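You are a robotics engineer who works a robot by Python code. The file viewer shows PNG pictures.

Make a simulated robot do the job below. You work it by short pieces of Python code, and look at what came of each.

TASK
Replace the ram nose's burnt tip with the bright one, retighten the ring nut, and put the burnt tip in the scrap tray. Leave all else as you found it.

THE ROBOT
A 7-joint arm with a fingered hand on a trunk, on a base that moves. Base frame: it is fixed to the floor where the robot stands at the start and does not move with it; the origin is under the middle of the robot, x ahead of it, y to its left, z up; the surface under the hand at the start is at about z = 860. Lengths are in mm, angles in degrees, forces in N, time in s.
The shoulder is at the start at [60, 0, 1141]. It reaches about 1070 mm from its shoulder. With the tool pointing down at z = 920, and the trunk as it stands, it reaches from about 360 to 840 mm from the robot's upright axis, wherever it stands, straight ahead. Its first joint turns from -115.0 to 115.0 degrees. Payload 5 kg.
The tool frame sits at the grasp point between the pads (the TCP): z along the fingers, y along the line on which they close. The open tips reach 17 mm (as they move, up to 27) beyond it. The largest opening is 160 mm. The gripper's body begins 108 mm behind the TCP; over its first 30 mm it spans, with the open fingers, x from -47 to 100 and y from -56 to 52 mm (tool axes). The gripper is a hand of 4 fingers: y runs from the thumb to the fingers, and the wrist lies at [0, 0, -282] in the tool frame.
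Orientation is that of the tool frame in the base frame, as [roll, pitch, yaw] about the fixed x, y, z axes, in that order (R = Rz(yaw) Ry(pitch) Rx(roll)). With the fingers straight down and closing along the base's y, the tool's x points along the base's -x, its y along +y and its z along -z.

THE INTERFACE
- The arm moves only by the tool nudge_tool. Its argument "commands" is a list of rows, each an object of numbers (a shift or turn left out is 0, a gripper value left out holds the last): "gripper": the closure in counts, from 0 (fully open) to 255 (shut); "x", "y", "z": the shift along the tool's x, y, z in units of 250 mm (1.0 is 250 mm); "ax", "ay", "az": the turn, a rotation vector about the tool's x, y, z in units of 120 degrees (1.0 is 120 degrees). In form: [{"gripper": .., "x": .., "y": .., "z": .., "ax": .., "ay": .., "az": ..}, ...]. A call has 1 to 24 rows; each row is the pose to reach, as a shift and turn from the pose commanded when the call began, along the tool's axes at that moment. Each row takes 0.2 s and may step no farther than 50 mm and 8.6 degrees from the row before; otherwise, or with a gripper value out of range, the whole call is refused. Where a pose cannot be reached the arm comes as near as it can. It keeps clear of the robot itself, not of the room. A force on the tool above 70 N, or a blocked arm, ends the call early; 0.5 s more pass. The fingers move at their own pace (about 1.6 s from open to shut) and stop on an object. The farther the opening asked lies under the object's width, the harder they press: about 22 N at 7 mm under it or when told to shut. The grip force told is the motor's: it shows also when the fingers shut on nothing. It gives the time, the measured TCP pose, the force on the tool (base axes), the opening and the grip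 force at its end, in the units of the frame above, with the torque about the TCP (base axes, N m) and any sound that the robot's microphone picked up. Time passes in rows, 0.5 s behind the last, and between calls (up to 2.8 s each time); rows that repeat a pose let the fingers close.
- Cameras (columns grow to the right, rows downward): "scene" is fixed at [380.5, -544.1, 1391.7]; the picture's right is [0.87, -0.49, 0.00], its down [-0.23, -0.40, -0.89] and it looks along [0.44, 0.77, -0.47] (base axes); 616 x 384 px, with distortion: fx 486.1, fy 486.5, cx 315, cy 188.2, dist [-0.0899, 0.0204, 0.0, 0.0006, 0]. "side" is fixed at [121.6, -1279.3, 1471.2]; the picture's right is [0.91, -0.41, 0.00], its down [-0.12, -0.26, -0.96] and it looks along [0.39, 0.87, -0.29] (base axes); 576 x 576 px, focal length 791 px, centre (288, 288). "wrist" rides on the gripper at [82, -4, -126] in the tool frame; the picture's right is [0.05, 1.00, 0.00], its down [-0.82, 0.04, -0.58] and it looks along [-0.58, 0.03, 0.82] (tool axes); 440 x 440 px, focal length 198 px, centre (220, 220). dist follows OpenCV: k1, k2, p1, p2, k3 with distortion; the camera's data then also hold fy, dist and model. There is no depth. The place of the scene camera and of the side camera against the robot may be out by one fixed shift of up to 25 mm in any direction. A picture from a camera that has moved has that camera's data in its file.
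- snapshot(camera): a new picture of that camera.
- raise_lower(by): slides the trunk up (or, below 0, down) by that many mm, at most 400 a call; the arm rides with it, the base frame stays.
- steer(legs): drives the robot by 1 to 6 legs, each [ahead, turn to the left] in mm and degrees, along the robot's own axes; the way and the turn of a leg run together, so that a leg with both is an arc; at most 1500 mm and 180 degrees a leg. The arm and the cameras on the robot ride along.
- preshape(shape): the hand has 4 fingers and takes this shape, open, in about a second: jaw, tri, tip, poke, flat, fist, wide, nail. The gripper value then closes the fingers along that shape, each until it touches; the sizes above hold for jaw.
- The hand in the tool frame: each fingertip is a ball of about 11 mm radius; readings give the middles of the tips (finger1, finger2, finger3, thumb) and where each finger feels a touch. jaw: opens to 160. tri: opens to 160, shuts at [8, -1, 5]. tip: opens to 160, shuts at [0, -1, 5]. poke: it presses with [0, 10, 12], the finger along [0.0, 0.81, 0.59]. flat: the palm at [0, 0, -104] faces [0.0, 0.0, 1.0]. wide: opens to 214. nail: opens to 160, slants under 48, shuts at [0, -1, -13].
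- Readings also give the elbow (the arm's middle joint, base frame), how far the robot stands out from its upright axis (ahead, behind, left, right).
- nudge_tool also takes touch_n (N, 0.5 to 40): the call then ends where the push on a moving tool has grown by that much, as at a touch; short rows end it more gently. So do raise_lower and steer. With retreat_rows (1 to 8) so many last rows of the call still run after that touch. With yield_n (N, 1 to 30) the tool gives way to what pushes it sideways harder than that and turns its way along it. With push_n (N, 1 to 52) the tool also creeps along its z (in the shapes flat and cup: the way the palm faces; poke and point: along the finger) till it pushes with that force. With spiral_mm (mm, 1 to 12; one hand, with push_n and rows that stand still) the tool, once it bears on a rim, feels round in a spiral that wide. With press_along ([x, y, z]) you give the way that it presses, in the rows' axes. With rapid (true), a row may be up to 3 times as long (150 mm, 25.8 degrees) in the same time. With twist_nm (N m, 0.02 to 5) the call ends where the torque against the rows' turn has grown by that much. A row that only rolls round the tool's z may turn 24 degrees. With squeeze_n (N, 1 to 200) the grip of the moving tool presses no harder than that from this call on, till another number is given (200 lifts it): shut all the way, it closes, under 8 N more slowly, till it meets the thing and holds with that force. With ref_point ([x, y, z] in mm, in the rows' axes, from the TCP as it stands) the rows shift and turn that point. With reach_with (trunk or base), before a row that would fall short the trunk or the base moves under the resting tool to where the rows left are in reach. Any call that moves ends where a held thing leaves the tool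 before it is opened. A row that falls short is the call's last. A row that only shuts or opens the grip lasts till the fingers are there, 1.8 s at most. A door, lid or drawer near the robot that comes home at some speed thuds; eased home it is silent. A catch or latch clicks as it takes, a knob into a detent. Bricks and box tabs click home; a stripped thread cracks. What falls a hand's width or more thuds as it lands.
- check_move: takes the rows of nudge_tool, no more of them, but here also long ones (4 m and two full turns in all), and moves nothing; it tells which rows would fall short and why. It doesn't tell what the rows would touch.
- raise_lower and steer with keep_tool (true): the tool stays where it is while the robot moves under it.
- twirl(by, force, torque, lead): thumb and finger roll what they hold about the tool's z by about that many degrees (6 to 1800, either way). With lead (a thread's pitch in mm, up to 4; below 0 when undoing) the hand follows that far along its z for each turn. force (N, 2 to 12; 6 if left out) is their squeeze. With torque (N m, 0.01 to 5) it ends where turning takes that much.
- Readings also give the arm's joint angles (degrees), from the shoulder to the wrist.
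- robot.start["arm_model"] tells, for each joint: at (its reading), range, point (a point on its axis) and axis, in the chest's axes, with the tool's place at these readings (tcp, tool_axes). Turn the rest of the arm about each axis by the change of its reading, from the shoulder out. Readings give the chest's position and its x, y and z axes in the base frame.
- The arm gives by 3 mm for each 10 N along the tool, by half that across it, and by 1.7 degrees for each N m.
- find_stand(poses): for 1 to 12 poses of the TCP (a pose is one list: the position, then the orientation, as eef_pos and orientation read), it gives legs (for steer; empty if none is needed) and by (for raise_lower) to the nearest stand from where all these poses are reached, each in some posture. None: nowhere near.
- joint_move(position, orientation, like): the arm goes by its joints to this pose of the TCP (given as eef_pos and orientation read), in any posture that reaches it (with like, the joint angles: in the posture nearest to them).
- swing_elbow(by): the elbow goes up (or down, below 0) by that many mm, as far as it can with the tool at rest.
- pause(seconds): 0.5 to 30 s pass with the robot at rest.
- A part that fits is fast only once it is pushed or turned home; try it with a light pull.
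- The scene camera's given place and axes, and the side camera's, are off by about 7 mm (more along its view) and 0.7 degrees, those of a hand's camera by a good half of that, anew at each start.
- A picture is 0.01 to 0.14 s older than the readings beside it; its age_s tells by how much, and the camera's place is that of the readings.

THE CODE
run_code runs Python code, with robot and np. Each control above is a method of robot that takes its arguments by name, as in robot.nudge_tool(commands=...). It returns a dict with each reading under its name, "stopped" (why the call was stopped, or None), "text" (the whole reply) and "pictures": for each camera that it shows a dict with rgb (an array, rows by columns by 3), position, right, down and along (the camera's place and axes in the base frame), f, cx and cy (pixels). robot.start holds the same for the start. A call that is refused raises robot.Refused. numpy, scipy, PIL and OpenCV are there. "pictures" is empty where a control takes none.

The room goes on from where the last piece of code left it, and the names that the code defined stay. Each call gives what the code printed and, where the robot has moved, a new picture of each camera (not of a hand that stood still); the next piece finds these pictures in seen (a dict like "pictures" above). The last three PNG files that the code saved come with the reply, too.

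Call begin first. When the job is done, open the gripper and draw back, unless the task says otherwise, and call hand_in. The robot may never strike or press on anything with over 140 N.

Request:
begin()

```text
The code runs in /workdir/runs/start0.
clock: 0.0
eef_pos: [557.5, 183.3, 1178.3]
orientation: [-179.9, 0.0, -180.0]
contact_force: [0.2, 0.1, -0.4]
wrist_torque: [0.01, -0.03, 0.01]
grip_width: 160.1
grip_force: 0.1
shape: jaw
fingertips: [[30.1, 89.8, 6.8], [0.5, 89.8, 6.5], [-29.8, 89.7, 7.3], [0.0, -91.5, 4.2]]
joint angles: [-10.6, 15.1, 11.8, 87.3, -31.0, 93.1, -95.1]
elbow: [196.0, 33.6, 1506.8]
trunk travel left (down, up): [-750.0, 240.0]
robot x, y, heading: [0.1, -1.5, -0.1]
stands out: [608.0, 302.0, 345.0, 345.0]
chest position: [0.2, -0.6, 1140.1]
chest axes: [[1.0, 0.0, 0.0], [0.0, 1.0, -0.0001], [0.0, 0.0001, 1.0]]
at 0 s; pictures: scene, wrist, side
```

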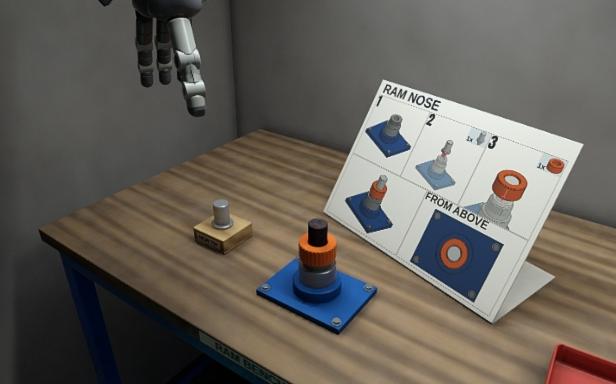

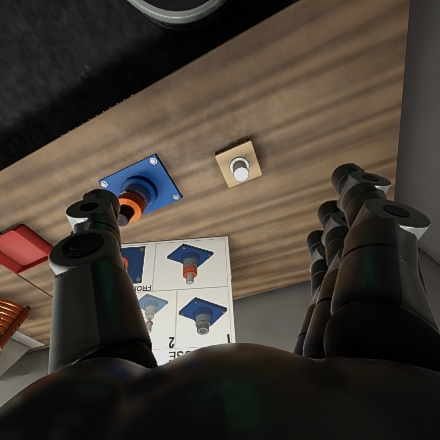

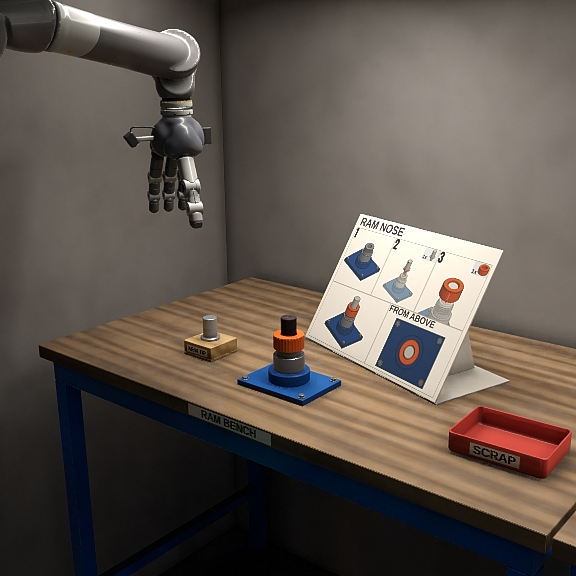

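```python
from PIL import Image
import cv2, numpy as np
print(robot.start.keys())
print(robot.start['arm_model'])
P=robot.start['pictures']
for k,v in P.items():
    print(k,{a:b for a,b in v.items() if a!='rgb'})
def crop(p,box,name,s=4):
    im=Image.fromarray(p['rgb']).crop(box)
    im=im.resize((im.width*s,im.height*s),Image.LANCZOS); im.save(name)
crop(P['scene'],(320,70,600,330),'a.png',4)
crop(P['scene'],(180,180,390,340),'b.png',5)
crop(P['side'],(170,200,520,420),'c.png',4)
```

```text
dict_keys(['stopped', 'text', 'clock', 'eef_pos', 'orientation', 'contact_force', 'wrist_torque', 'grip_width', 'grip_force', 'shape', 'fingertips', 'joint angles', 'elbow', 'trunk travel left (down, up)', 'robot x, y, heading', 'stands out', 'chest position', 'chest axes', 'pictures', 'arm_model'])
{'at': [-10.62, 15.05, 11.82, 87.33, -30.97, 93.14, -95.14], 'range': [[-112.0, 112.0], [-18.0, 155.0], [-147.0, 147.0], [2.0, 147.0], [-164.0, 164.0], [-164.0, 164.0], [-172.0, 172.0]], 'point': [[60.0, -0.1, -99.9], [59.9, -0.1, 0.1], [89.6, 5.4, 112.1], [193.9, 33.2, 363.6], [315.9, 81.9, 376.0], [557.0, 182.8, 320.1], [557.0, 182.8, 250.1]], 'axis': [[0.0, 0.0001, -1.0], [-0.1843, 0.9829, 0.0001], [0.2552, 0.0478, 0.9657], [-0.3749, 0.9255, 0.0533], [0.9022, 0.3774, -0.209], [0.0778, 0.8625, -0.5], [0.0001, 0.0001, -1.0]], 'slides': [False, False, False, False, False, False, False], 'tcp': [557.1, 182.8, 38.4], 'tool_axes': [[-1.0, 0.0001, -0.0001], [0.0001, 1.0, 0.0001], [0.0001, 0.0001, -1.0]]}
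scene {'position': array([ 380.5, -544.1, 1391.7]), 'right': array([ 0.8698, -0.4933,  0.    ]), 'down': array([-0.2296, -0.4049, -0.8851]), 'along': array([ 0.4366,  0.7699, -0.4655]), 'f': 486.1, 'cx': 315.0, 'cy': 188.2, 'fy': 486.5, 'dist': array([-0.0899,  0.0204,  0.    ,  0.0006,  0.    ]), 'model': 'radial', 'age_s': 0.099}
wrist {'position': array([ 475.4,  179.8, 1305.2]), 'right': array([-0.0519,  0.9987, -0.    ]), 'down': array([0.8153, 0.0424, 0.5775]), 'along': array([ 0.5767,  0.03  , -0.8164]), 'f': 198.3, 'cx': 220.0, 'cy': 220.0, 'age_s': 0.106}
side {'position': array([  121.6, -1279.3,  1471.2]), 'right': array([ 0.9117, -0.4108,  0.    ]), 'down': array([-0.1173, -0.2604, -0.9583]), 'along': array([ 0.3937,  0.8737, -0.2856]), 'f': 791.3, 'cx': 288.0, 'cy': 288.0, 'age_s': 0.122}
at 0 s; pictures: a.png, b.png, c.png
```

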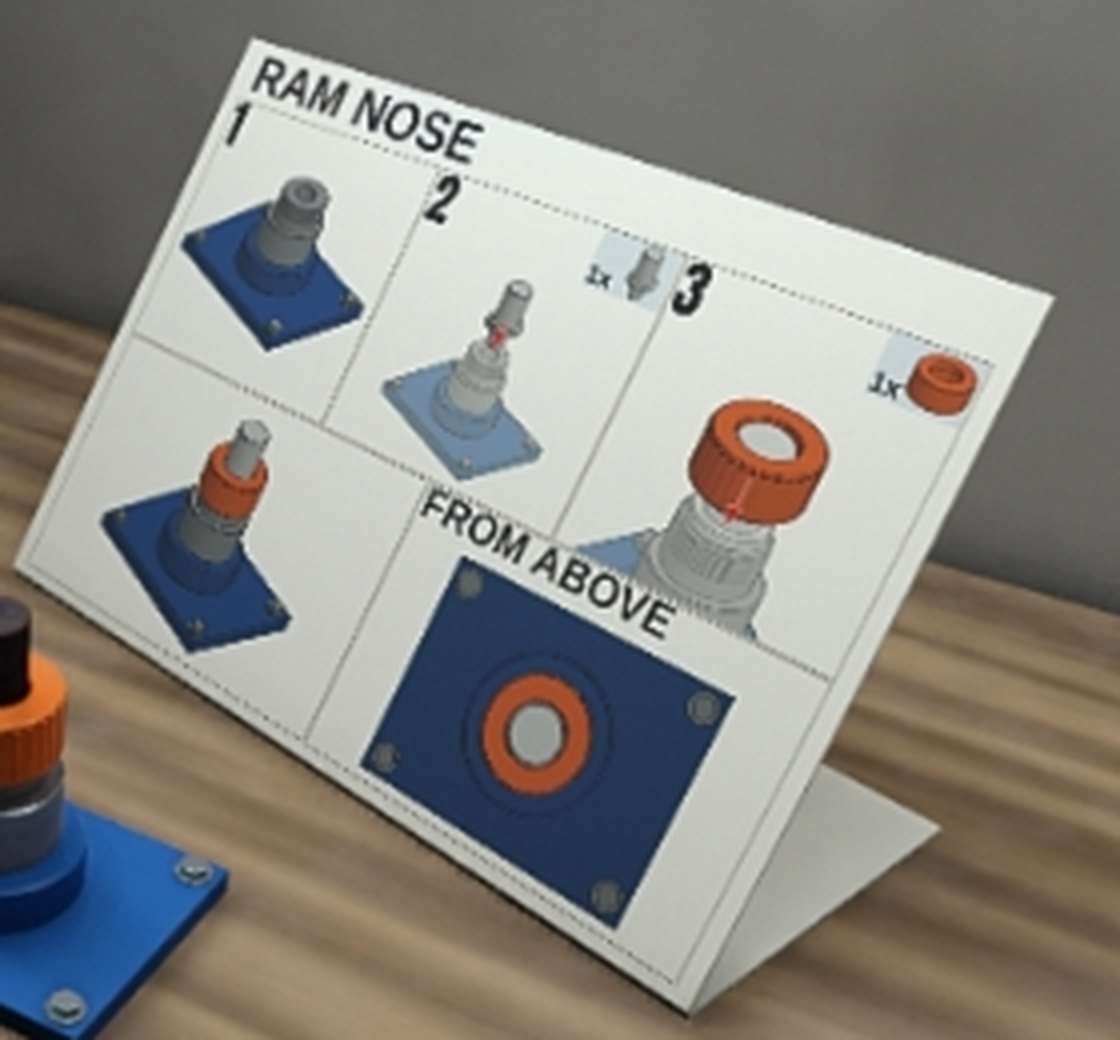

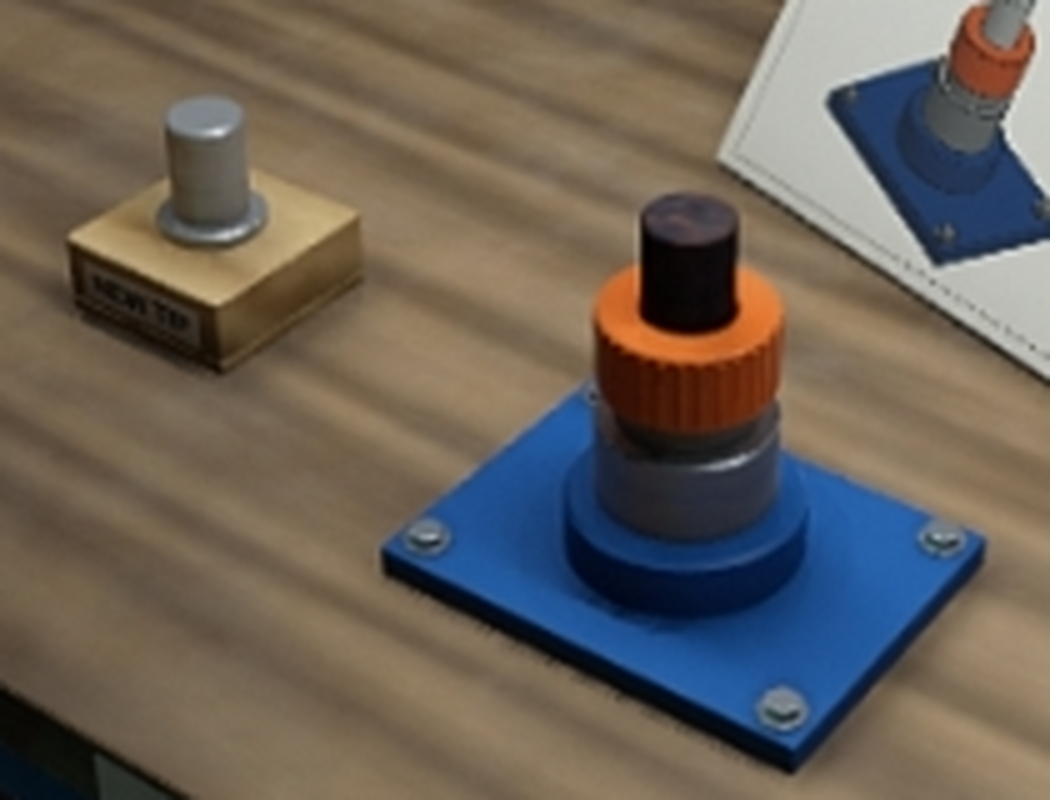

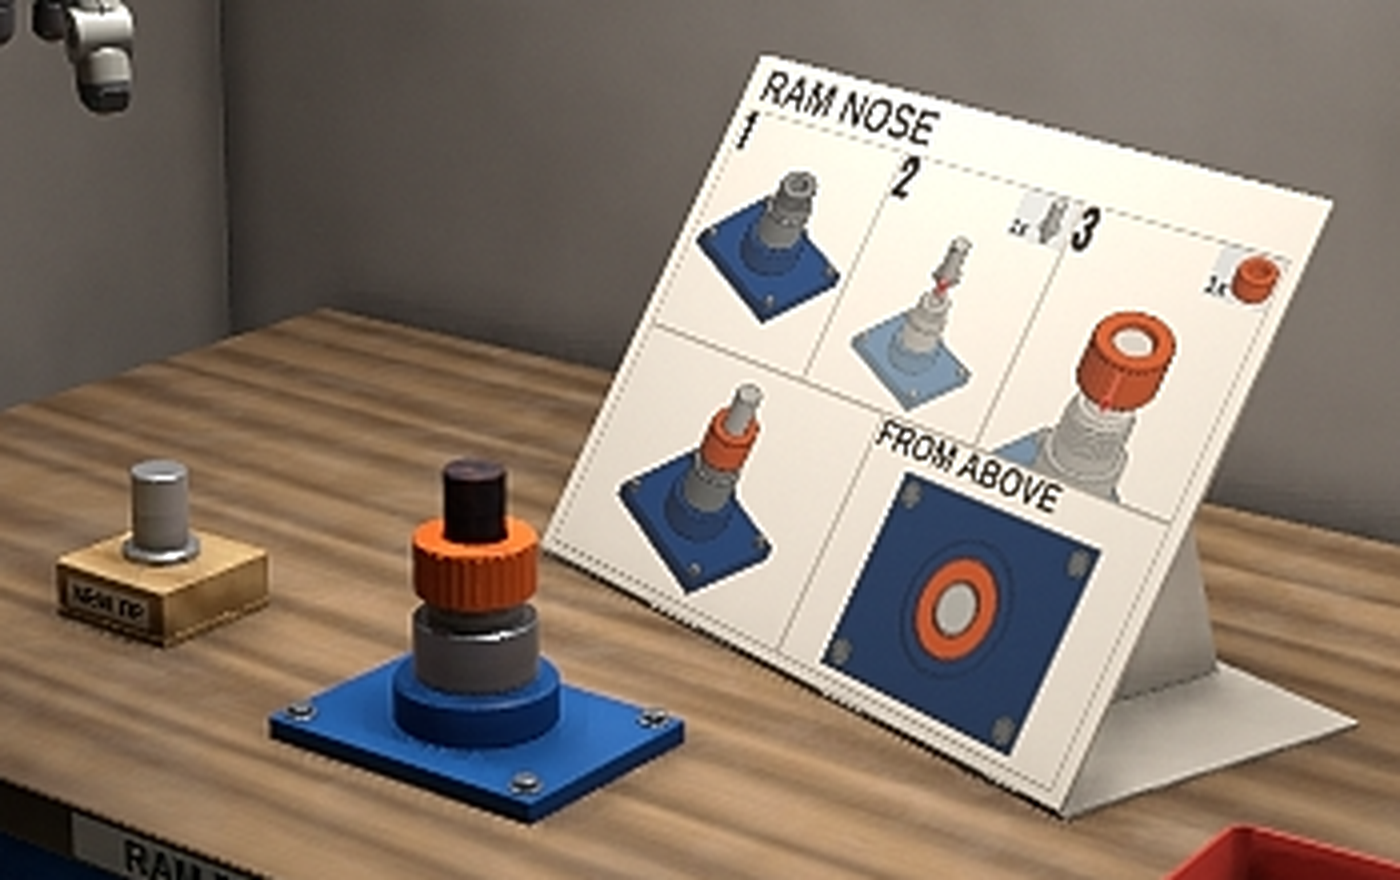

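```python
from scipy.spatial.transform import Rotation as Rot
np.set_printoptions(precision=1,suppress=True)
def ray(p,u,v):
    fy=p.get('fy',p['f'])
    if 'dist' in p:
        K=np.array([[p['f'],0,p['cx']],[0,fy,p['cy']],[0,0,1]])
        x,y=cv2.undistortPoints(np.array([[[u,v]]],float),K,np.array(p['dist']))[0,0]
    else:
        x=(u-p['cx'])/p['f']; y=(v-p['cy'])/fy
    d=np.array(p['along'])+x*np.array(p['right'])+y*np.array(p['down'])
    return np.array(p['position'],float),d/np.linalg.norm(d)
def proj(p,X):
    X=np.array(X,float)-p['position']
    z=X@p['along']; x=X@p['right']/z; y=X@p['down']/z
    if 'dist' in p:
        k1,k2,p1,p2,k3=p['dist']; r2=x*x+y*y; c=1+k1*r2+k2*r2*r2+k3*r2**3
        x,y=x*c+2*p1*x*y+p2*(r2+2*x*x), y*c+p1*(r2+2*y*y)+2*p2*x*y
    return np.array([p['cx']+p['f']*x,p['cy']+p.get('fy',p['f'])*y])
def tri(obs):
    A=np.zeros((3,3));b=np.zeros(3);R=[]
    for p,u,v in obs:
        o,d=ray(p,u,v);M=np.eye(3)-np.outer(d,d);A+=M;b+=M@o;R.append((o,M))
    X=np.linalg.solve(A,b)
    return X,[round(float(np.linalg.norm(M@(X-o))),1) for o,M in R]
def onz(p,u,v,z):
    o,d=ray(p,u,v);return o+d*(z-o[2])/d[2]
S,D,W=P['scene'],P['side'],P['wrist']
def sb(u,v): return (S,180+u/5-.5,180+v/5-.5)
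def sc(u,v): return (D,170+u/4-.5,200+v/4-.5)
print('burnt top',tri([sb(690,220),sc(475,470)]))
print('new top',tri([sb(205,117),sc(160,470)]), tri([sb(205,117),sc(160,470),(W,241,175)]))
print('plate corners',tri([sb(383,548),sc(270,717)]),tri([sb(797,750),sc(533,800)]),tri([sb(986,540),sc(684,724)]))
print('block corner',tri([sb(220,307),sc(165,592)]),tri([sb(220,370),sc(165,645)]))
print('nut top',tri([sb(690,312),sc(475,535)]))
print('tray', onz(D,449,450,860),onz(D,543,478,860),onz(D,570,450,860))
print('sheet', tri([(S,383,80),(D,360,214)]),tri([(S,583,144),(D,503,250)]),tri([(S,492,323),(D,436,404)]),tri([(S,324,212),(D,306,337)]))
crop(W,(80,120,280,260),'a.png',5)
```

```text
burnt top (array([703.9,  15.3, 990.3]), [1.6, 1.6])
new top (array([629.3, 265. , 924.4]), [2.4, 2.4]) (array([619.9, 229.4, 941.2]), [5.1, 4.4, 3.8])
plate corners (array([614. ,  62.8, 861.7]), [3.1, 3.1]) (array([682.2, -91.6, 868.5]), [3.6, 3.6]) (array([790.8, -35.5, 864.5]), [2.2, 2.2])
block corner (array([608.2, 200.6, 880. ]), [2.9, 2.9]) (array([607.5, 204. , 849.2]), [3.8, 3.8])
nut top (array([701.4,  10.3, 959.7]), [1.8, 1.8])
tray [ 825.9 -344.6  860. ] [ 903.  -474.8  860. ] [1002.8 -424.3  860. ]
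sheet (array([ 978.4,  231.7, 1128.3]), [1.3, 1.3]) (array([1040.7, -177.8, 1128.3]), [2.4, 2.4]) (array([ 903.1, -190.8,  858.2]), [3.5, 3.5]) (array([850.3, 241.9, 852.2]), [1.5, 1.5])
at 0 s; pictures: a.png
```

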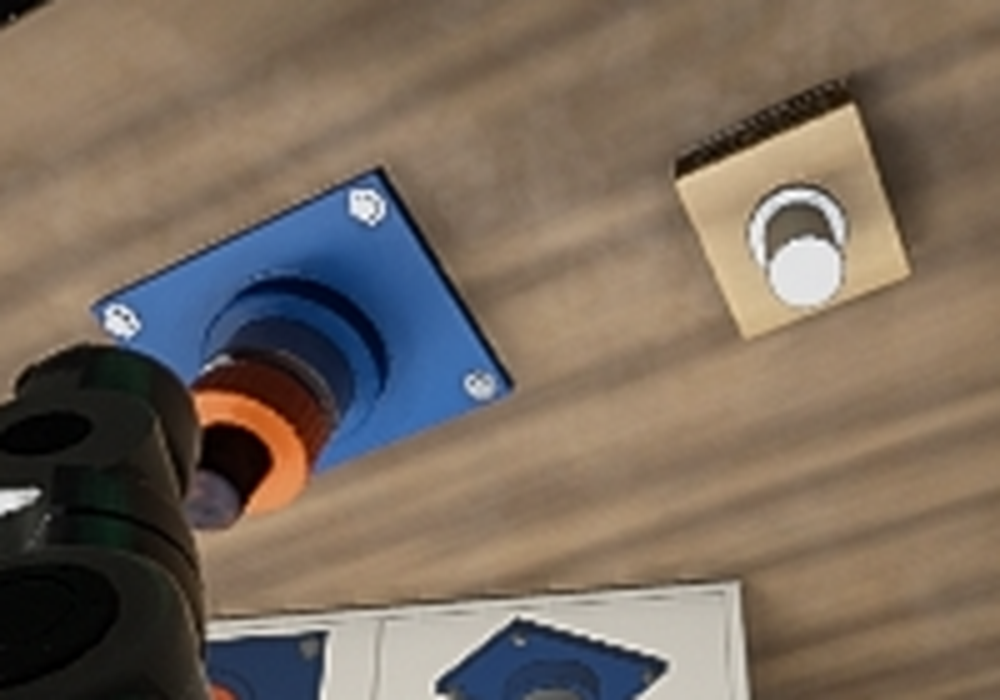

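```python
st={'r':robot.start}
def RR(o): return Rot.from_euler('xyz',o,degrees=True)
def upd(r,show=True):
    st['r']=r
    if show:
        print('t',r.get('clock'),'pos',r['eef_pos'],'ori',r['orientation'],'F',r['contact_force'],'T',r['wrist_torque'],'w',r['grip_width'],'gf',r['grip_force'],'stop',r['stopped'])
    return r
def pose():
    r=st['r'];return np.array(r['eef_pos'],float),RR(r['orientation'])
def Rdown(yaw): # yaw 0: start orientation
    return Rot.from_euler('z',yaw,degrees=True)*RR([180,0,180])
def mkrows(p0,R0,p1,R1,step=35,astep=7,grip=None,n=None):
    d=R0.inv().apply(np.array(p1,float)-p0); rv=(R0.inv()*R1).as_rotvec(degrees=True)
    if n is None: n=max(1,int(np.ceil(max(np.linalg.norm(d)/step,np.linalg.norm(rv)/astep))))
    rows=[]
    for i in range(1,n+1):
        s=i/n
        row=dict(x=d[0]*s/250,y=d[1]*s/250,z=d[2]*s/250,ax=rv[0]*s/120,ay=rv[1]*s/120,az=rv[2]*s/120)
        row={k:float(v) for k,v in row.items()}
        if grip is not None: row['gripper']=grip
        rows.append(row)
    return rows
def goto(p1,R1=None,step=35,astep=7,grip=None,show=True,**kw):
    while True:
        p0,R0=pose()
        if R1 is None: R1=R0
        rows=mkrows(p0,R0,p1,R1,step,astep,grip)
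        r=upd(robot.nudge_tool(commands=rows[:24],**kw),show)
        if len(rows)<=24 or r['stopped']: return r
def snap(c): 
    return robot.snapshot(camera=c)['pictures'][c]
views=[]
r=goto([640,100,1130],Rdown(0)); print(r['text']); print(r['pictures'].keys())
views.append(snap('wrist'))
r=goto([690,0,1110],Rdown(0))
views.append(snap('wrist'))
crop(views[0],(0,0,440,440),'a.png',2)
crop(views[1],(0,0,440,440),'b.png',2)
```

```text
t 1.3 pos [638.5, 99.3, 1131.3] ori [180.0, -0.3, -180.0] F [-0.3, 0.2, 0.5] T [-0.04, -0.02, -0.02] w 160.1 gf 0.1 stop None
clock: 1.3
eef_pos: [638.5, 99.3, 1131.3]
orientation: [180.0, -0.3, -180.0]
contact_force: [-0.3, 0.2, 0.5]
wrist_torque: [-0.04, -0.02, -0.02]
grip_width: 160.1
grip_force: 0.1
shape: jaw
fingertips: [[29.4, 90.9, 6.0], [1.0, 90.1, 6.9], [-30.1, 90.6, 5.6], [0.0, -91.5, 4.2]]
joint angles: [-3.4, 25.1, 8.7, 80.0, -30.2, 89.8, -104.2]
elbow: [258.0, 19.9, 1476.0]
joints allow a turn about the tool's z of: [360.0, -70.0]
trunk travel left (down, up): [-750.0, 240.0]
robot x, y, heading: [0.1, -1.5, -0.1]
stands out: [695.0, 302.0, 345.0, 345.0]
chest position: [-0.0, -0.6, 1140.1]
chest axes: [[1.0, 0.0001, 0.0001], [-0.0001, 1.0, -0.0001], [-0.0001, 0.0001, 1.0]]
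dict_keys([])
t 2.6 pos [689.6, 0.0, 1107.7] ori [180.0, -0.2, -180.0] F [0.8, -0.1, -0.6] T [-0.01, -0.02, -0.01] w 160.1 gf 0.2 stop None
at 3 s; pictures: scene, wrist, side, a.png, b.png
```

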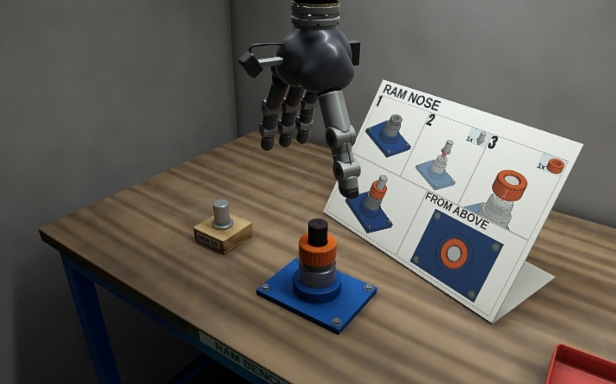

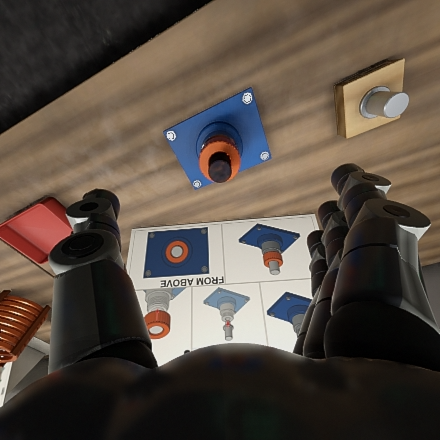

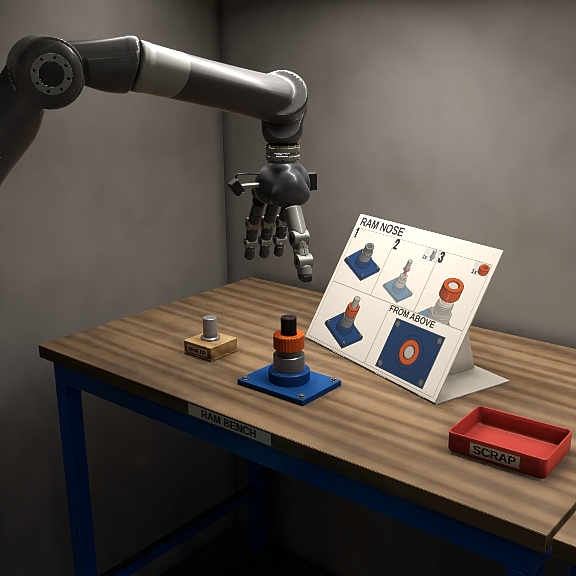

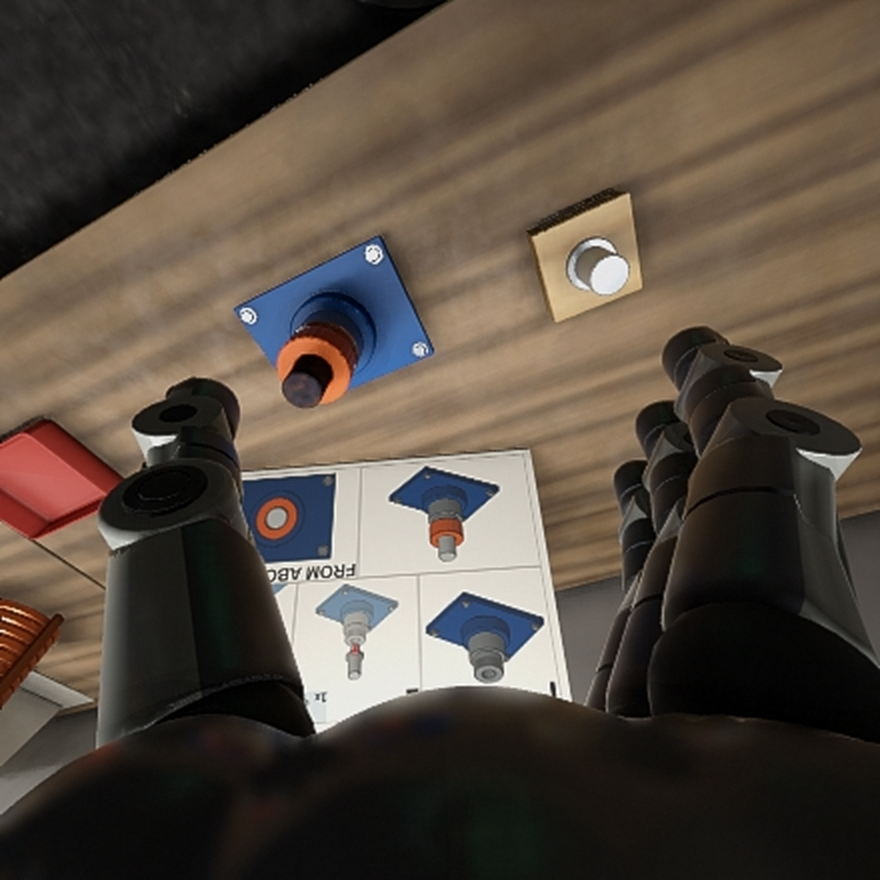

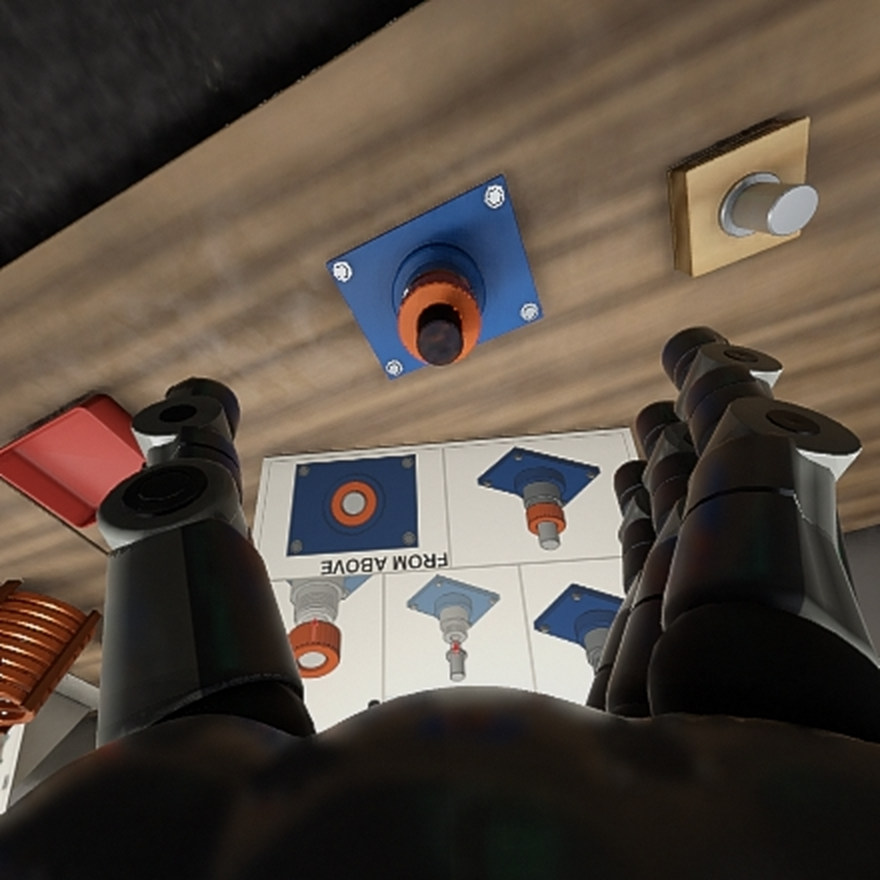

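```python
def settle(n=2,**kw):
    return upd(robot.nudge_tool(commands=[{'x':0.0}]*n,**kw))
r=goto([690,0,1070],Rdown(-80)); views.append(snap('wrist'))
r=goto([690,0,1070],Rdown(-160)); views.append(snap('wrist')); print(r['text'])
r=goto([690,0,1070],Rdown(-220)); views.append(snap('wrist')); print(r['text'])
for i,n in zip([2,3,4],'abc'): crop(views[i],(0,0,440,440),n+'.png',2)
```

```text
t 5.3 pos [693.2, -0.9, 1071.6] ori [179.6, 0.3, 99.9] F [0.2, 0.5, -0.5] T [0.02, -0.02, 0.03] w 160.1 gf 0.1 stop None
t 8.1 pos [690.3, 1.6, 1070.6] ori [-179.8, 0.1, 19.9] F [0.8, -0.2, -0.6] T [-0.02, 0.06, 0.02] w 160.1 gf 0.2 stop None
clock: 8.1
eef_pos: [690.3, 1.6, 1070.6]
orientation: [-179.8, 0.1, 19.9]
contact_force: [0.8, -0.2, -0.6]
wrist_torque: [-0.02, 0.06, 0.02]
grip_width: 160.1
grip_force: 0.2
shape: jaw
fingertips: [[29.4, 90.9, 6.0], [1.0, 90.1, 6.9], [-30.1, 90.6, 5.6], [0.0, -91.5, 4.2]]
joint angles: [-15.7, 35.2, -24.5, 75.7, -10.1, 85.9, 35.7]
elbow: [306.1, 52.8, 1434.0]
joints allow a turn about the tool's z of: [210.0, -230.0]
trunk travel left (down, up): [-750.0, 240.0]
robot x, y, heading: [0.1, -1.5, -0.1]
stands out: [792.0, 302.0, 345.0, 345.0]
chest position: [0.4, -0.6, 1140.1]
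chest axes: [[1.0, 0.0, -0.0003], [0.0, 1.0, -0.0001], [0.0003, 0.0001, 1.0]]
t 10.4 pos [688.5, 0.7, 1069.6] ori [-179.5, -0.1, -40.1] F [-0.3, 0.0, 0.3] T [0.02, 0.01, 0.0] w 160.1 gf 0.0 stop None
clock: 10.4
eef_pos: [688.5, 0.7, 1069.6]
orientation: [-179.5, -0.1, -40.1]
contact_force: [-0.3, 0.0, 0.3]
wrist_torque: [0.02, 0.01, 0.0]
grip_width: 160.1
grip_force: 0.0
shape: jaw
fingertips: [[29.4, 90.9, 6.0], [1.0, 90.1, 6.9], [-30.1, 90.6, 5.6], [0.0, -91.5, 4.2]]
joint angles: [-24.9, 38.3, -40.1, 76.6, -0.6, 87.6, 88.5]
elbow: [309.0, 89.5, 1424.5]
joints allow a turn about the tool's z of: [150.0, -290.0]
trunk travel left (down, up): [-750.0, 240.0]
robot x, y, heading: [0.1, -1.5, -0.1]
stands out: [779.0, 302.0, 345.0, 345.0]
chest position: [0.1, -0.7, 1140.3]
chest axes: [[1.0, 0.0, 0.0], [0.0, 1.0, 0.0], [0.0, 0.0, 1.0]]
at 10 s; pictures: scene, wrist, side, a.png, b.png, c.png
```

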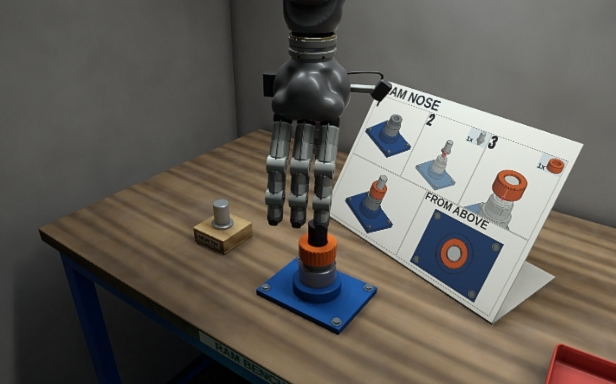

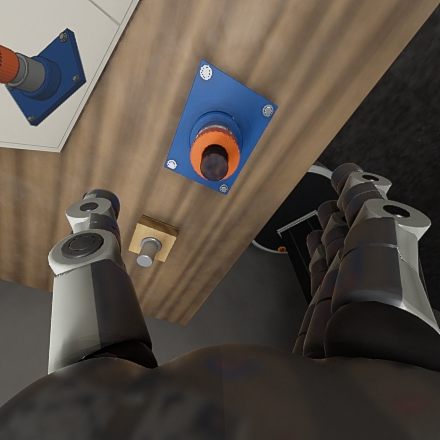

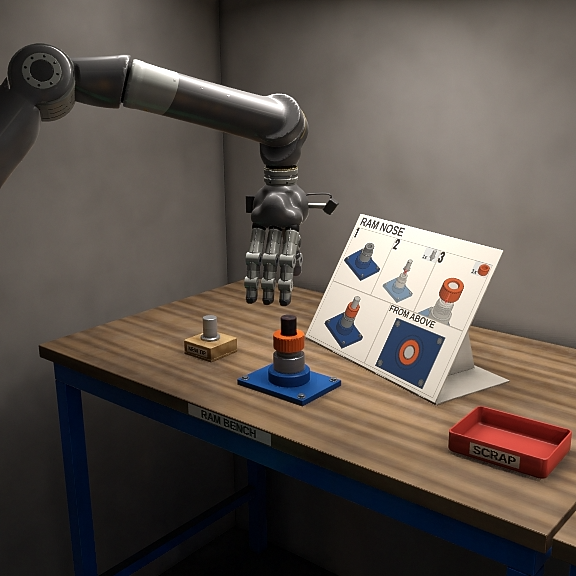

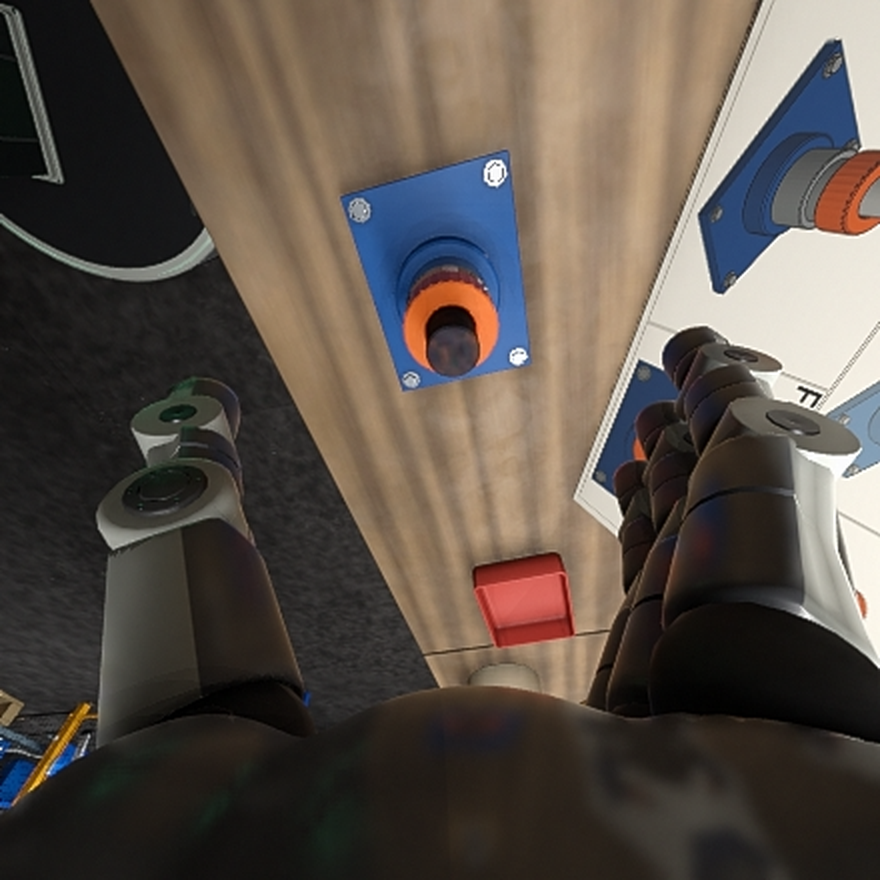

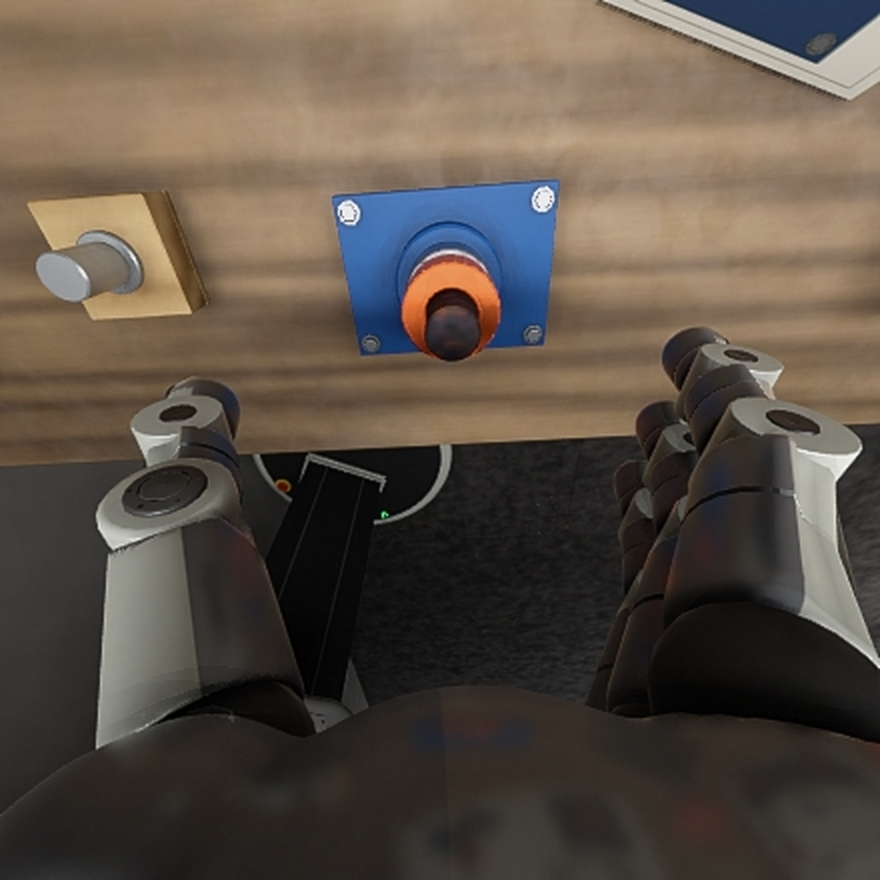

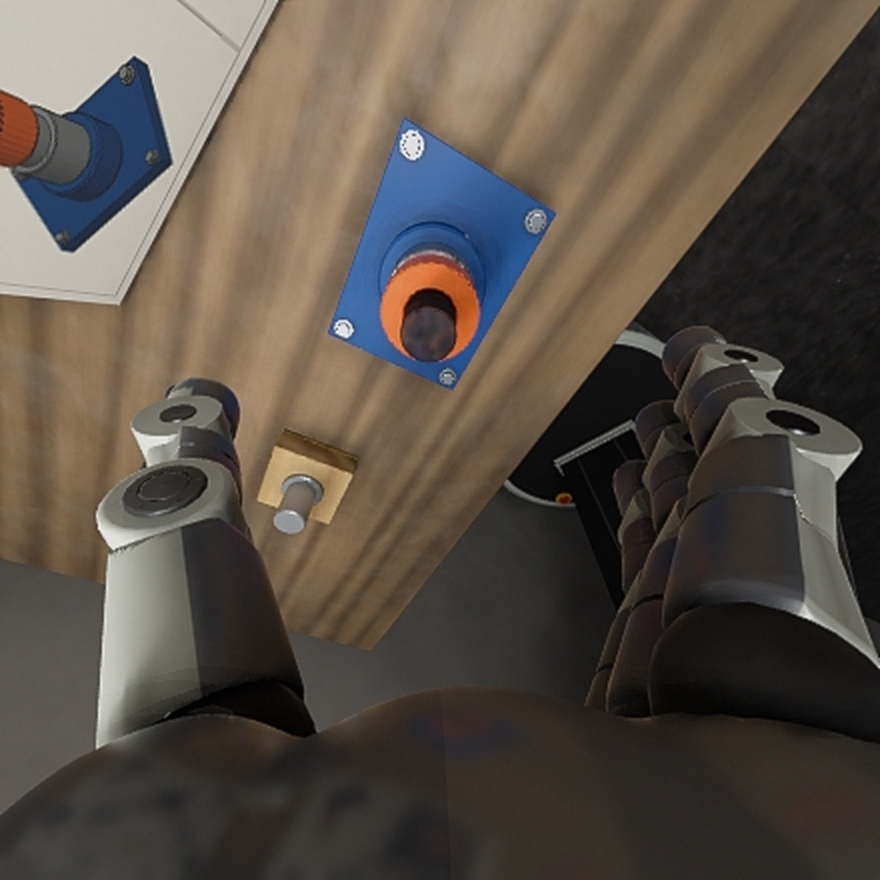

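```python
from scipy.optimize import least_squares
allv=[W]+views
o5=lambda u,v:(80+u/5-.5,120+v/5-.5)
o2=lambda u,v:(u/2-.5,v/2-.5)
obs=[
 dict(A=o5(367,205),B=o5(122,320),D=o5(480,384),N=o5(806,272)),
 dict(A=o2(374,254),B=o2(248,316),D=o2(420,350),T=o2(301,389),N=o2(610,275)),
 dict(A=o2(495,196),B=o2(342,271),C=o2(393,368),D=o2(529,312),T=o2(440,342),N=o2(793,210)),
 dict(A=o2(359,209),D=o2(495,173),C=o2(518,356),B=o2(411,380),T=o2(452,350)),
 dict(D=o2(348,212),C=o2(543,199),B=o2(533,333),A=o2(371,343),T=o2(454,333),N=o2(62,276)),
 dict(C=o2(412,145),B=o2(536,221),A=o2(447,376),D=o2(344,328),T=o2(428,335),N=o2(289,521))]
names='ABCDTN'
def corr(p,c):
    M=np.array([p['right'],p['down'],p['along']]).T
    M2=M@Rot.from_rotvec(c[3:6],degrees=True).as_matrix()
    q=dict(p);q['position']=np.array(p['position'])+M@c[:3];q['right'],q['down'],q['along']=M2.T
    return q
X0={n:tri([(allv[i],*o[n]) for i,o in enumerate(obs) if n in o]) for n in names}
for n in names: print(n,X0[n])
def res(x):
    c=x[:6];out=list(c[:3]/4*.5)+list(c[3:]/.4*.5)
    for i,o in enumerate(obs):
        q=corr(allv[i],c)
        for n,uv in o.items():
            k=names.index(n);out+=list(proj(q,x[6+3*k:9+3*k])-uv)
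    return np.array(out)
sol=least_squares(res,np.r_[np.zeros(6),np.concatenate([X0[n][0] for n in names])])
CW=sol.x[:6];print(np.round(CW,2).tolist(),np.std(sol.fun))
PT={n:sol.x[6+3*k:9+3*k] for k,n in enumerate(names)};print(PT, np.mean([PT[n] for n in 'ABCD'],0))
print(sol.fun)
```

```text
A (array([626.7,  40.4, 877. ]), [0.7, 1.2, 0.7, 1.1, 1.4, 2.3])
B (array([686.6, -81. , 878.5]), [0.6, 1.4, 0.8, 1.6, 0.9, 1.5])
C (array([771.9, -38.7, 879.5]), [1.7, 1.9, 1.1, 1.4])
D (array([712.7,  82.4, 877.6]), [1.2, 0.7, 1.0, 2.0, 1.9, 1.5])
T (array([699.3,   0.3, 996.1]), [1.6, 1.2, 0.3, 0.8, 1.0])
N (array([621.3, 226.7, 939.9]), [1.1, 1.7, 1.4, 2.0, 1.8])
[-0.58, -0.07, -2.08, 0.02, 0.27, 0.09] 0.4763356935886269
{'A': array([626.1,  40.7, 874.3]), 'B': array([687. , -82.3, 874.8]), 'C': array([773.6, -39.5, 875.2]), 'D': array([713.1,  83.1, 875.3]), 'T': array([699.6,   0.3, 994.5]), 'N': array([620.1, 228.7, 938.8])} [699.9   0.5 874.9]
[-0.1 -0.  -0.3  0.   0.3  0.1 -0.4 -0.3 -0.6 -0.3 -0.6  0.  -0.2 -0.8
  0.3  0.6  0.6  0.3  0.   0.4  1.   0.8  0.3  0.9 -0.7 -0.1 -0.6 -0.1
 -0.  -0.4 -0.6 -0.1 -1.5 -0.2 -0.  -0.1 -0.  -0.3  0.1 -1.   0.6  0.1
  0.5 -0.2 -0.   0.2  0.8 -0.3  0.2 -0.1 -0.2 -0.  -0.1 -0.7 -1.1 -0.3
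  0.2 -0.5  0.3  0.3  0.   0.2  0.5  0.6  0.2  0.6  0.5  0.1  0.6  0.8]
at 10 s; pictures: none, as the robot has not moved
```

```python
def fitcam(p,pairs):
    def f(c):
        q=corr(p,c);return np.r_[c[:3]/15*.4,c[3:]/.7*.4,np.concatenate([proj(q,X)-np.array(uv) for X,uv in pairs])]
    s=least_squares(f,np.zeros(6));print(s.x,s.fun[6:]);return s.x
CS=fitcam(S,[(PT['A'],sb(426,533)[1:]),(PT['B'],sb(782,704)[1:]),(PT['C'],sb(942,534)[1:]),(PT['T'],sb(690,218)[1:]),(PT['N'],sb(205,117)[1:])])
CD=fitcam(D,[(PT['A'],sc(300,708)[1:]),(PT['B'],sc(526,779)[1:]),(PT['C'],sc(654,716)[1:]),(PT['T'],sc(475,469)[1:]),(PT['N'],sc(160,469)[1:])])
CC={'wrist':CW,'scene':CS,'side':CD}
def overlay(p,cam,circles,center,half,name,s=8):
    q=corr(p,CC[cam]);c=proj(q,center);x0,y0=int(c[0]-half),int(c[1]-half)
    im=np.array(Image.fromarray(p['rgb']).crop((x0,y0,x0+2*half,y0+2*half)).resize((2*half*s,2*half*s),Image.BICUBIC))
    for (x,y,z,rad) in circles:
        for a in np.arange(0,360,6):
            uv=proj(q,[x+rad*np.cos(np.radians(a)),y+rad*np.sin(np.radians(a)),z])
            cv2.circle(im,(int((uv[0]-x0+.5)*s),int((uv[1]-y0+.5)*s)),1,(0,255,0),-1)
    if name: Image.fromarray(im).save(name)
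    return im
AX=np.array([699.8,0.4]);NX=np.array([620.1,228.7])
cs=[(*AX,994.5,16),(*AX,962,31),(*AX,935,31),(*AX,918,31)]
a=overlay(D,'side',cs,[*AX,940],50,None);b=overlay(S,'scene',cs,[*AX,940],50,None)
Image.fromarray(np.hstack([a,b])).save('a.png')
a=overlay(views[2],'wrist',cs[:2],[*AX,960],40,None);b=overlay(views[3],'wrist',cs[:2],[*AX,960],40,None)
Image.fromarray(np.hstack([a,b])).save('b.png')
cs2=[(*NX,938.8,16),(*NX,895,21),(*NX,890,21)]
a=overlay(D,'side',cs2,[*NX,900],35,None);b=overlay(S,'scene',cs2,[*NX,900],35,None);c=overlay(views[1],'wrist',cs2,[*NX,900],35,None)
Image.fromarray(np.hstack([a,b,c])).save('c.png')
```

```text
[10.6 12.3 10.1  0.6 -0.5 -0.9] [ 0.2  0.1 -0.  -0.3  0.1  0.  -0.1  0.4 -0.3 -0.2]
[ 9.2 16.9 13.3  0.6 -0.3  0.2] [ 0.3 -0.2 -0.1  0.2 -0.  -0.3  0.1  0.5 -0.2 -0.1]
at 10 s; pictures: a.png, b.png, c.png
```

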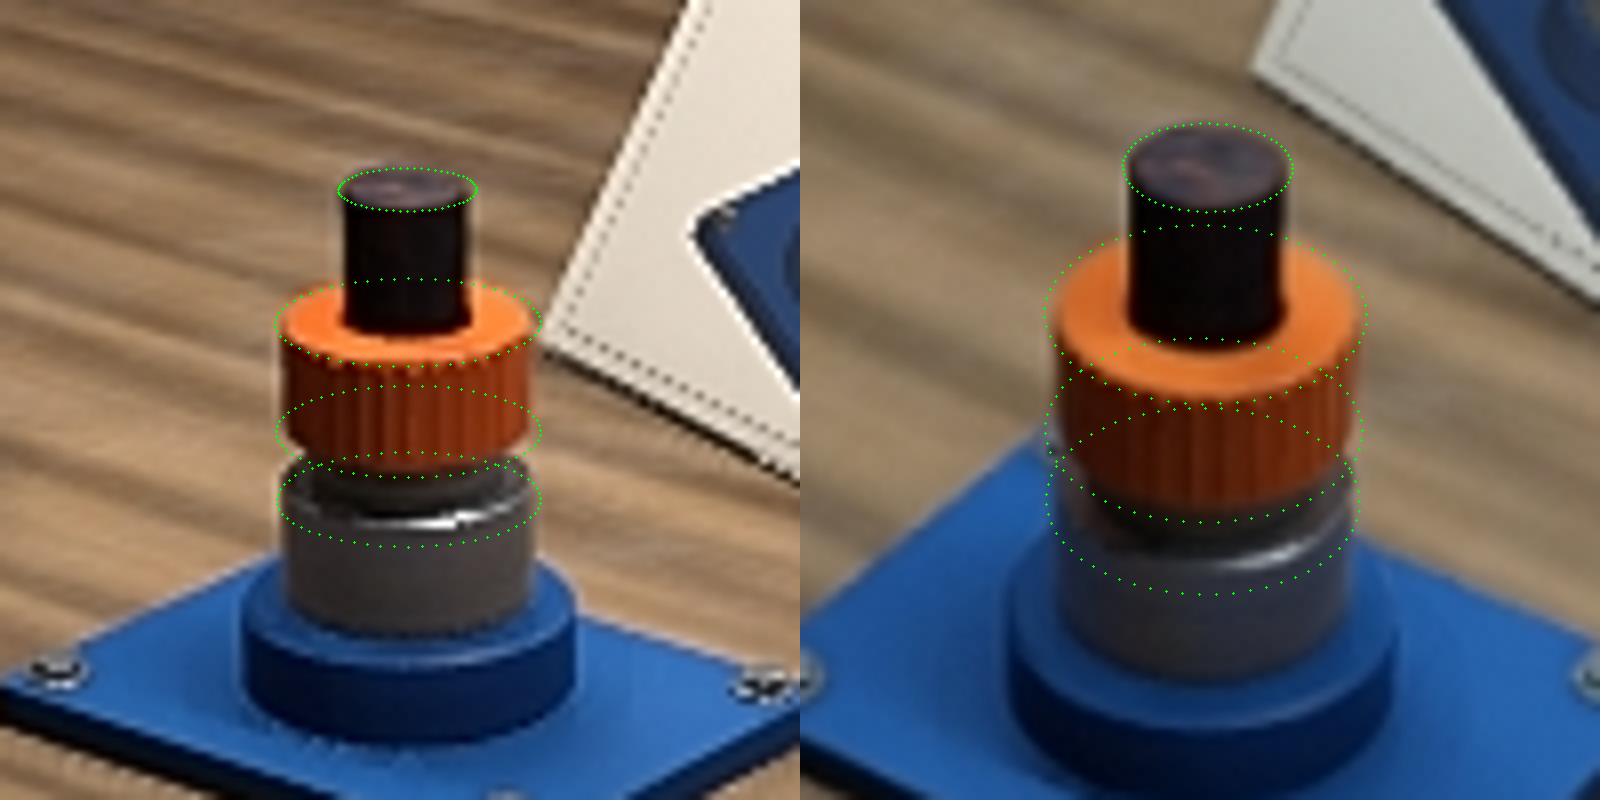

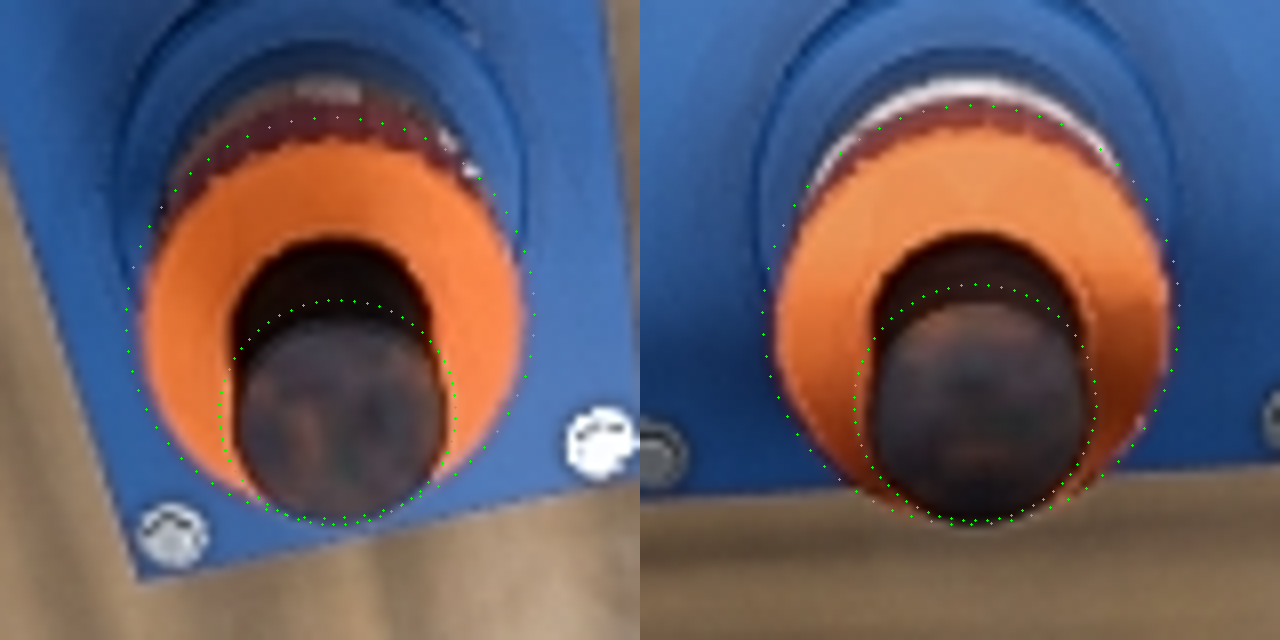

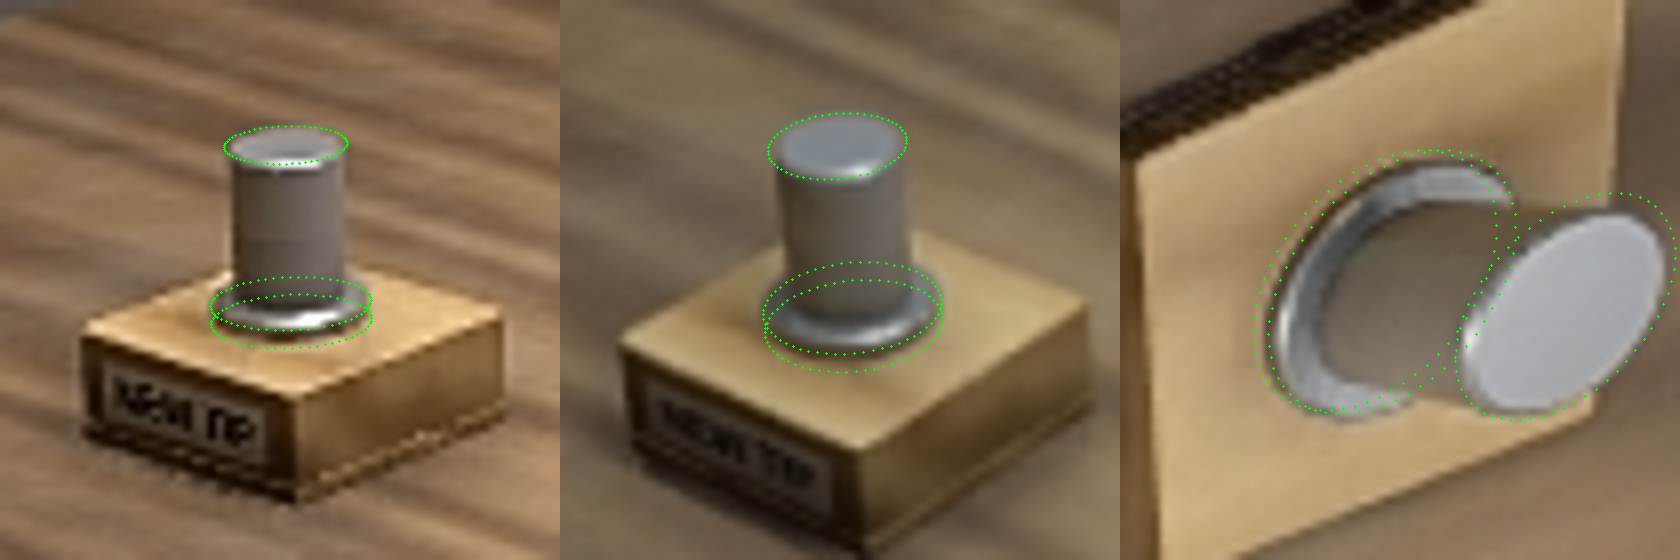

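```python
S0,D0=S,D
for g in (110,162,208,110):
    r=upd(robot.nudge_tool(commands=[{'gripper':g}]));print(g,r['fingertips'])
r=upd(robot.preshape(shape='tri'));print(r['fingertips'])
for g in (110,162,208):
    r=upd(robot.nudge_tool(commands=[{'gripper':g}]));print(g,r['fingertips'])
```

```text
t 12.5 pos [688.5, 0.9, 1069.5] ori [-179.5, 0.1, -39.9] F [-0.1, -0.3, 0.9] T [-0.01, -0.01, 0.0] w 90.7 gf 0.1 stop None
110 [[29.5, 56.3, 5.6], [0.0, 56.3, 6.0], [-30.0, 55.7, 6.7], [0.4, -57.8, 3.5]]
t 13.8 pos [688.5, 0.9, 1069.5] ori [-179.5, 0.1, -39.9] F [-0.5, -0.5, -0.6] T [0.02, 0.04, -0.03] w 56.6 gf 0.1 stop None
162 [[30.4, 40.8, 6.1], [-0.1, 40.4, 6.0], [-29.9, 40.2, 6.3], [0.3, -40.4, 4.2]]
t 14.9 pos [688.5, 0.9, 1069.5] ori [-179.5, 0.1, -39.9] F [-0.8, 0.0, -0.7] T [0.03, -0.02, -0.04] w 29.0 gf 0.0 stop None
208 [[30.9, 24.7, 5.0], [0.3, 24.0, 5.4], [-30.2, 23.8, 5.8], [0.7, -22.8, 2.0]]
t 15.9 pos [688.5, 0.9, 1069.5] ori [-179.5, 0.1, -39.9] F [-0.4, 1.5, 0.4] T [0.0, -0.01, 0.01] w 90.5 gf 0.1 stop None
110 [[30.0, 55.7, 7.0], [0.3, 56.4, 7.2], [-29.8, 55.6, 6.8], [-0.6, -57.2, 3.8]]
t 16.8 pos [688.5, 0.8, 1069.5] ori [-179.5, 0.1, -39.9] F [-0.3, -0.4, 0.7] T [-0.02, -0.02, -0.01] w 159.6 gf 0.1 stop None
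[[29.6, 89.4, 7.3], [-0.4, 89.1, 6.2], [-30.2, 119.6, -10.5], [0.3, -89.9, 5.8]]
t 18.9 pos [688.5, 0.9, 1069.5] ori [-179.5, 0.1, -39.9] F [-0.2, -0.5, 0.2] T [-0.02, 0.03, -0.01] w 91.1 gf 0.0 stop None
110 [[29.9, 56.1, 6.0], [0.9, 56.5, 5.2], [-29.2, 124.2, -14.2], [-0.5, -59.2, 2.9]]
t 20.4 pos [688.5, 0.9, 1069.5] ori [-179.5, 0.1, -39.9] F [-0.3, -0.7, -0.8] T [0.01, 0.01, 0.01] w 58.8 gf 0.0 stop None
162 [[30.3, 39.9, 6.3], [0.9, 40.0, 6.5], [-30.3, 124.7, -14.9], [-0.2, -41.5, 3.9]]
t 21.9 pos [688.5, 0.9, 1069.5] ori [-179.5, 0.1, -39.9] F [-0.3, 1.0, 0.0] T [-0.01, -0.03, -0.05] w 29.9 gf 0.0 stop None
208 [[30.2, 25.2, 6.2], [-0.6, 24.6, 6.5], [-30.4, 121.3, -11.8], [-0.3, -26.1, 3.8]]
at 22 s; pictures: scene, wrist, side
```

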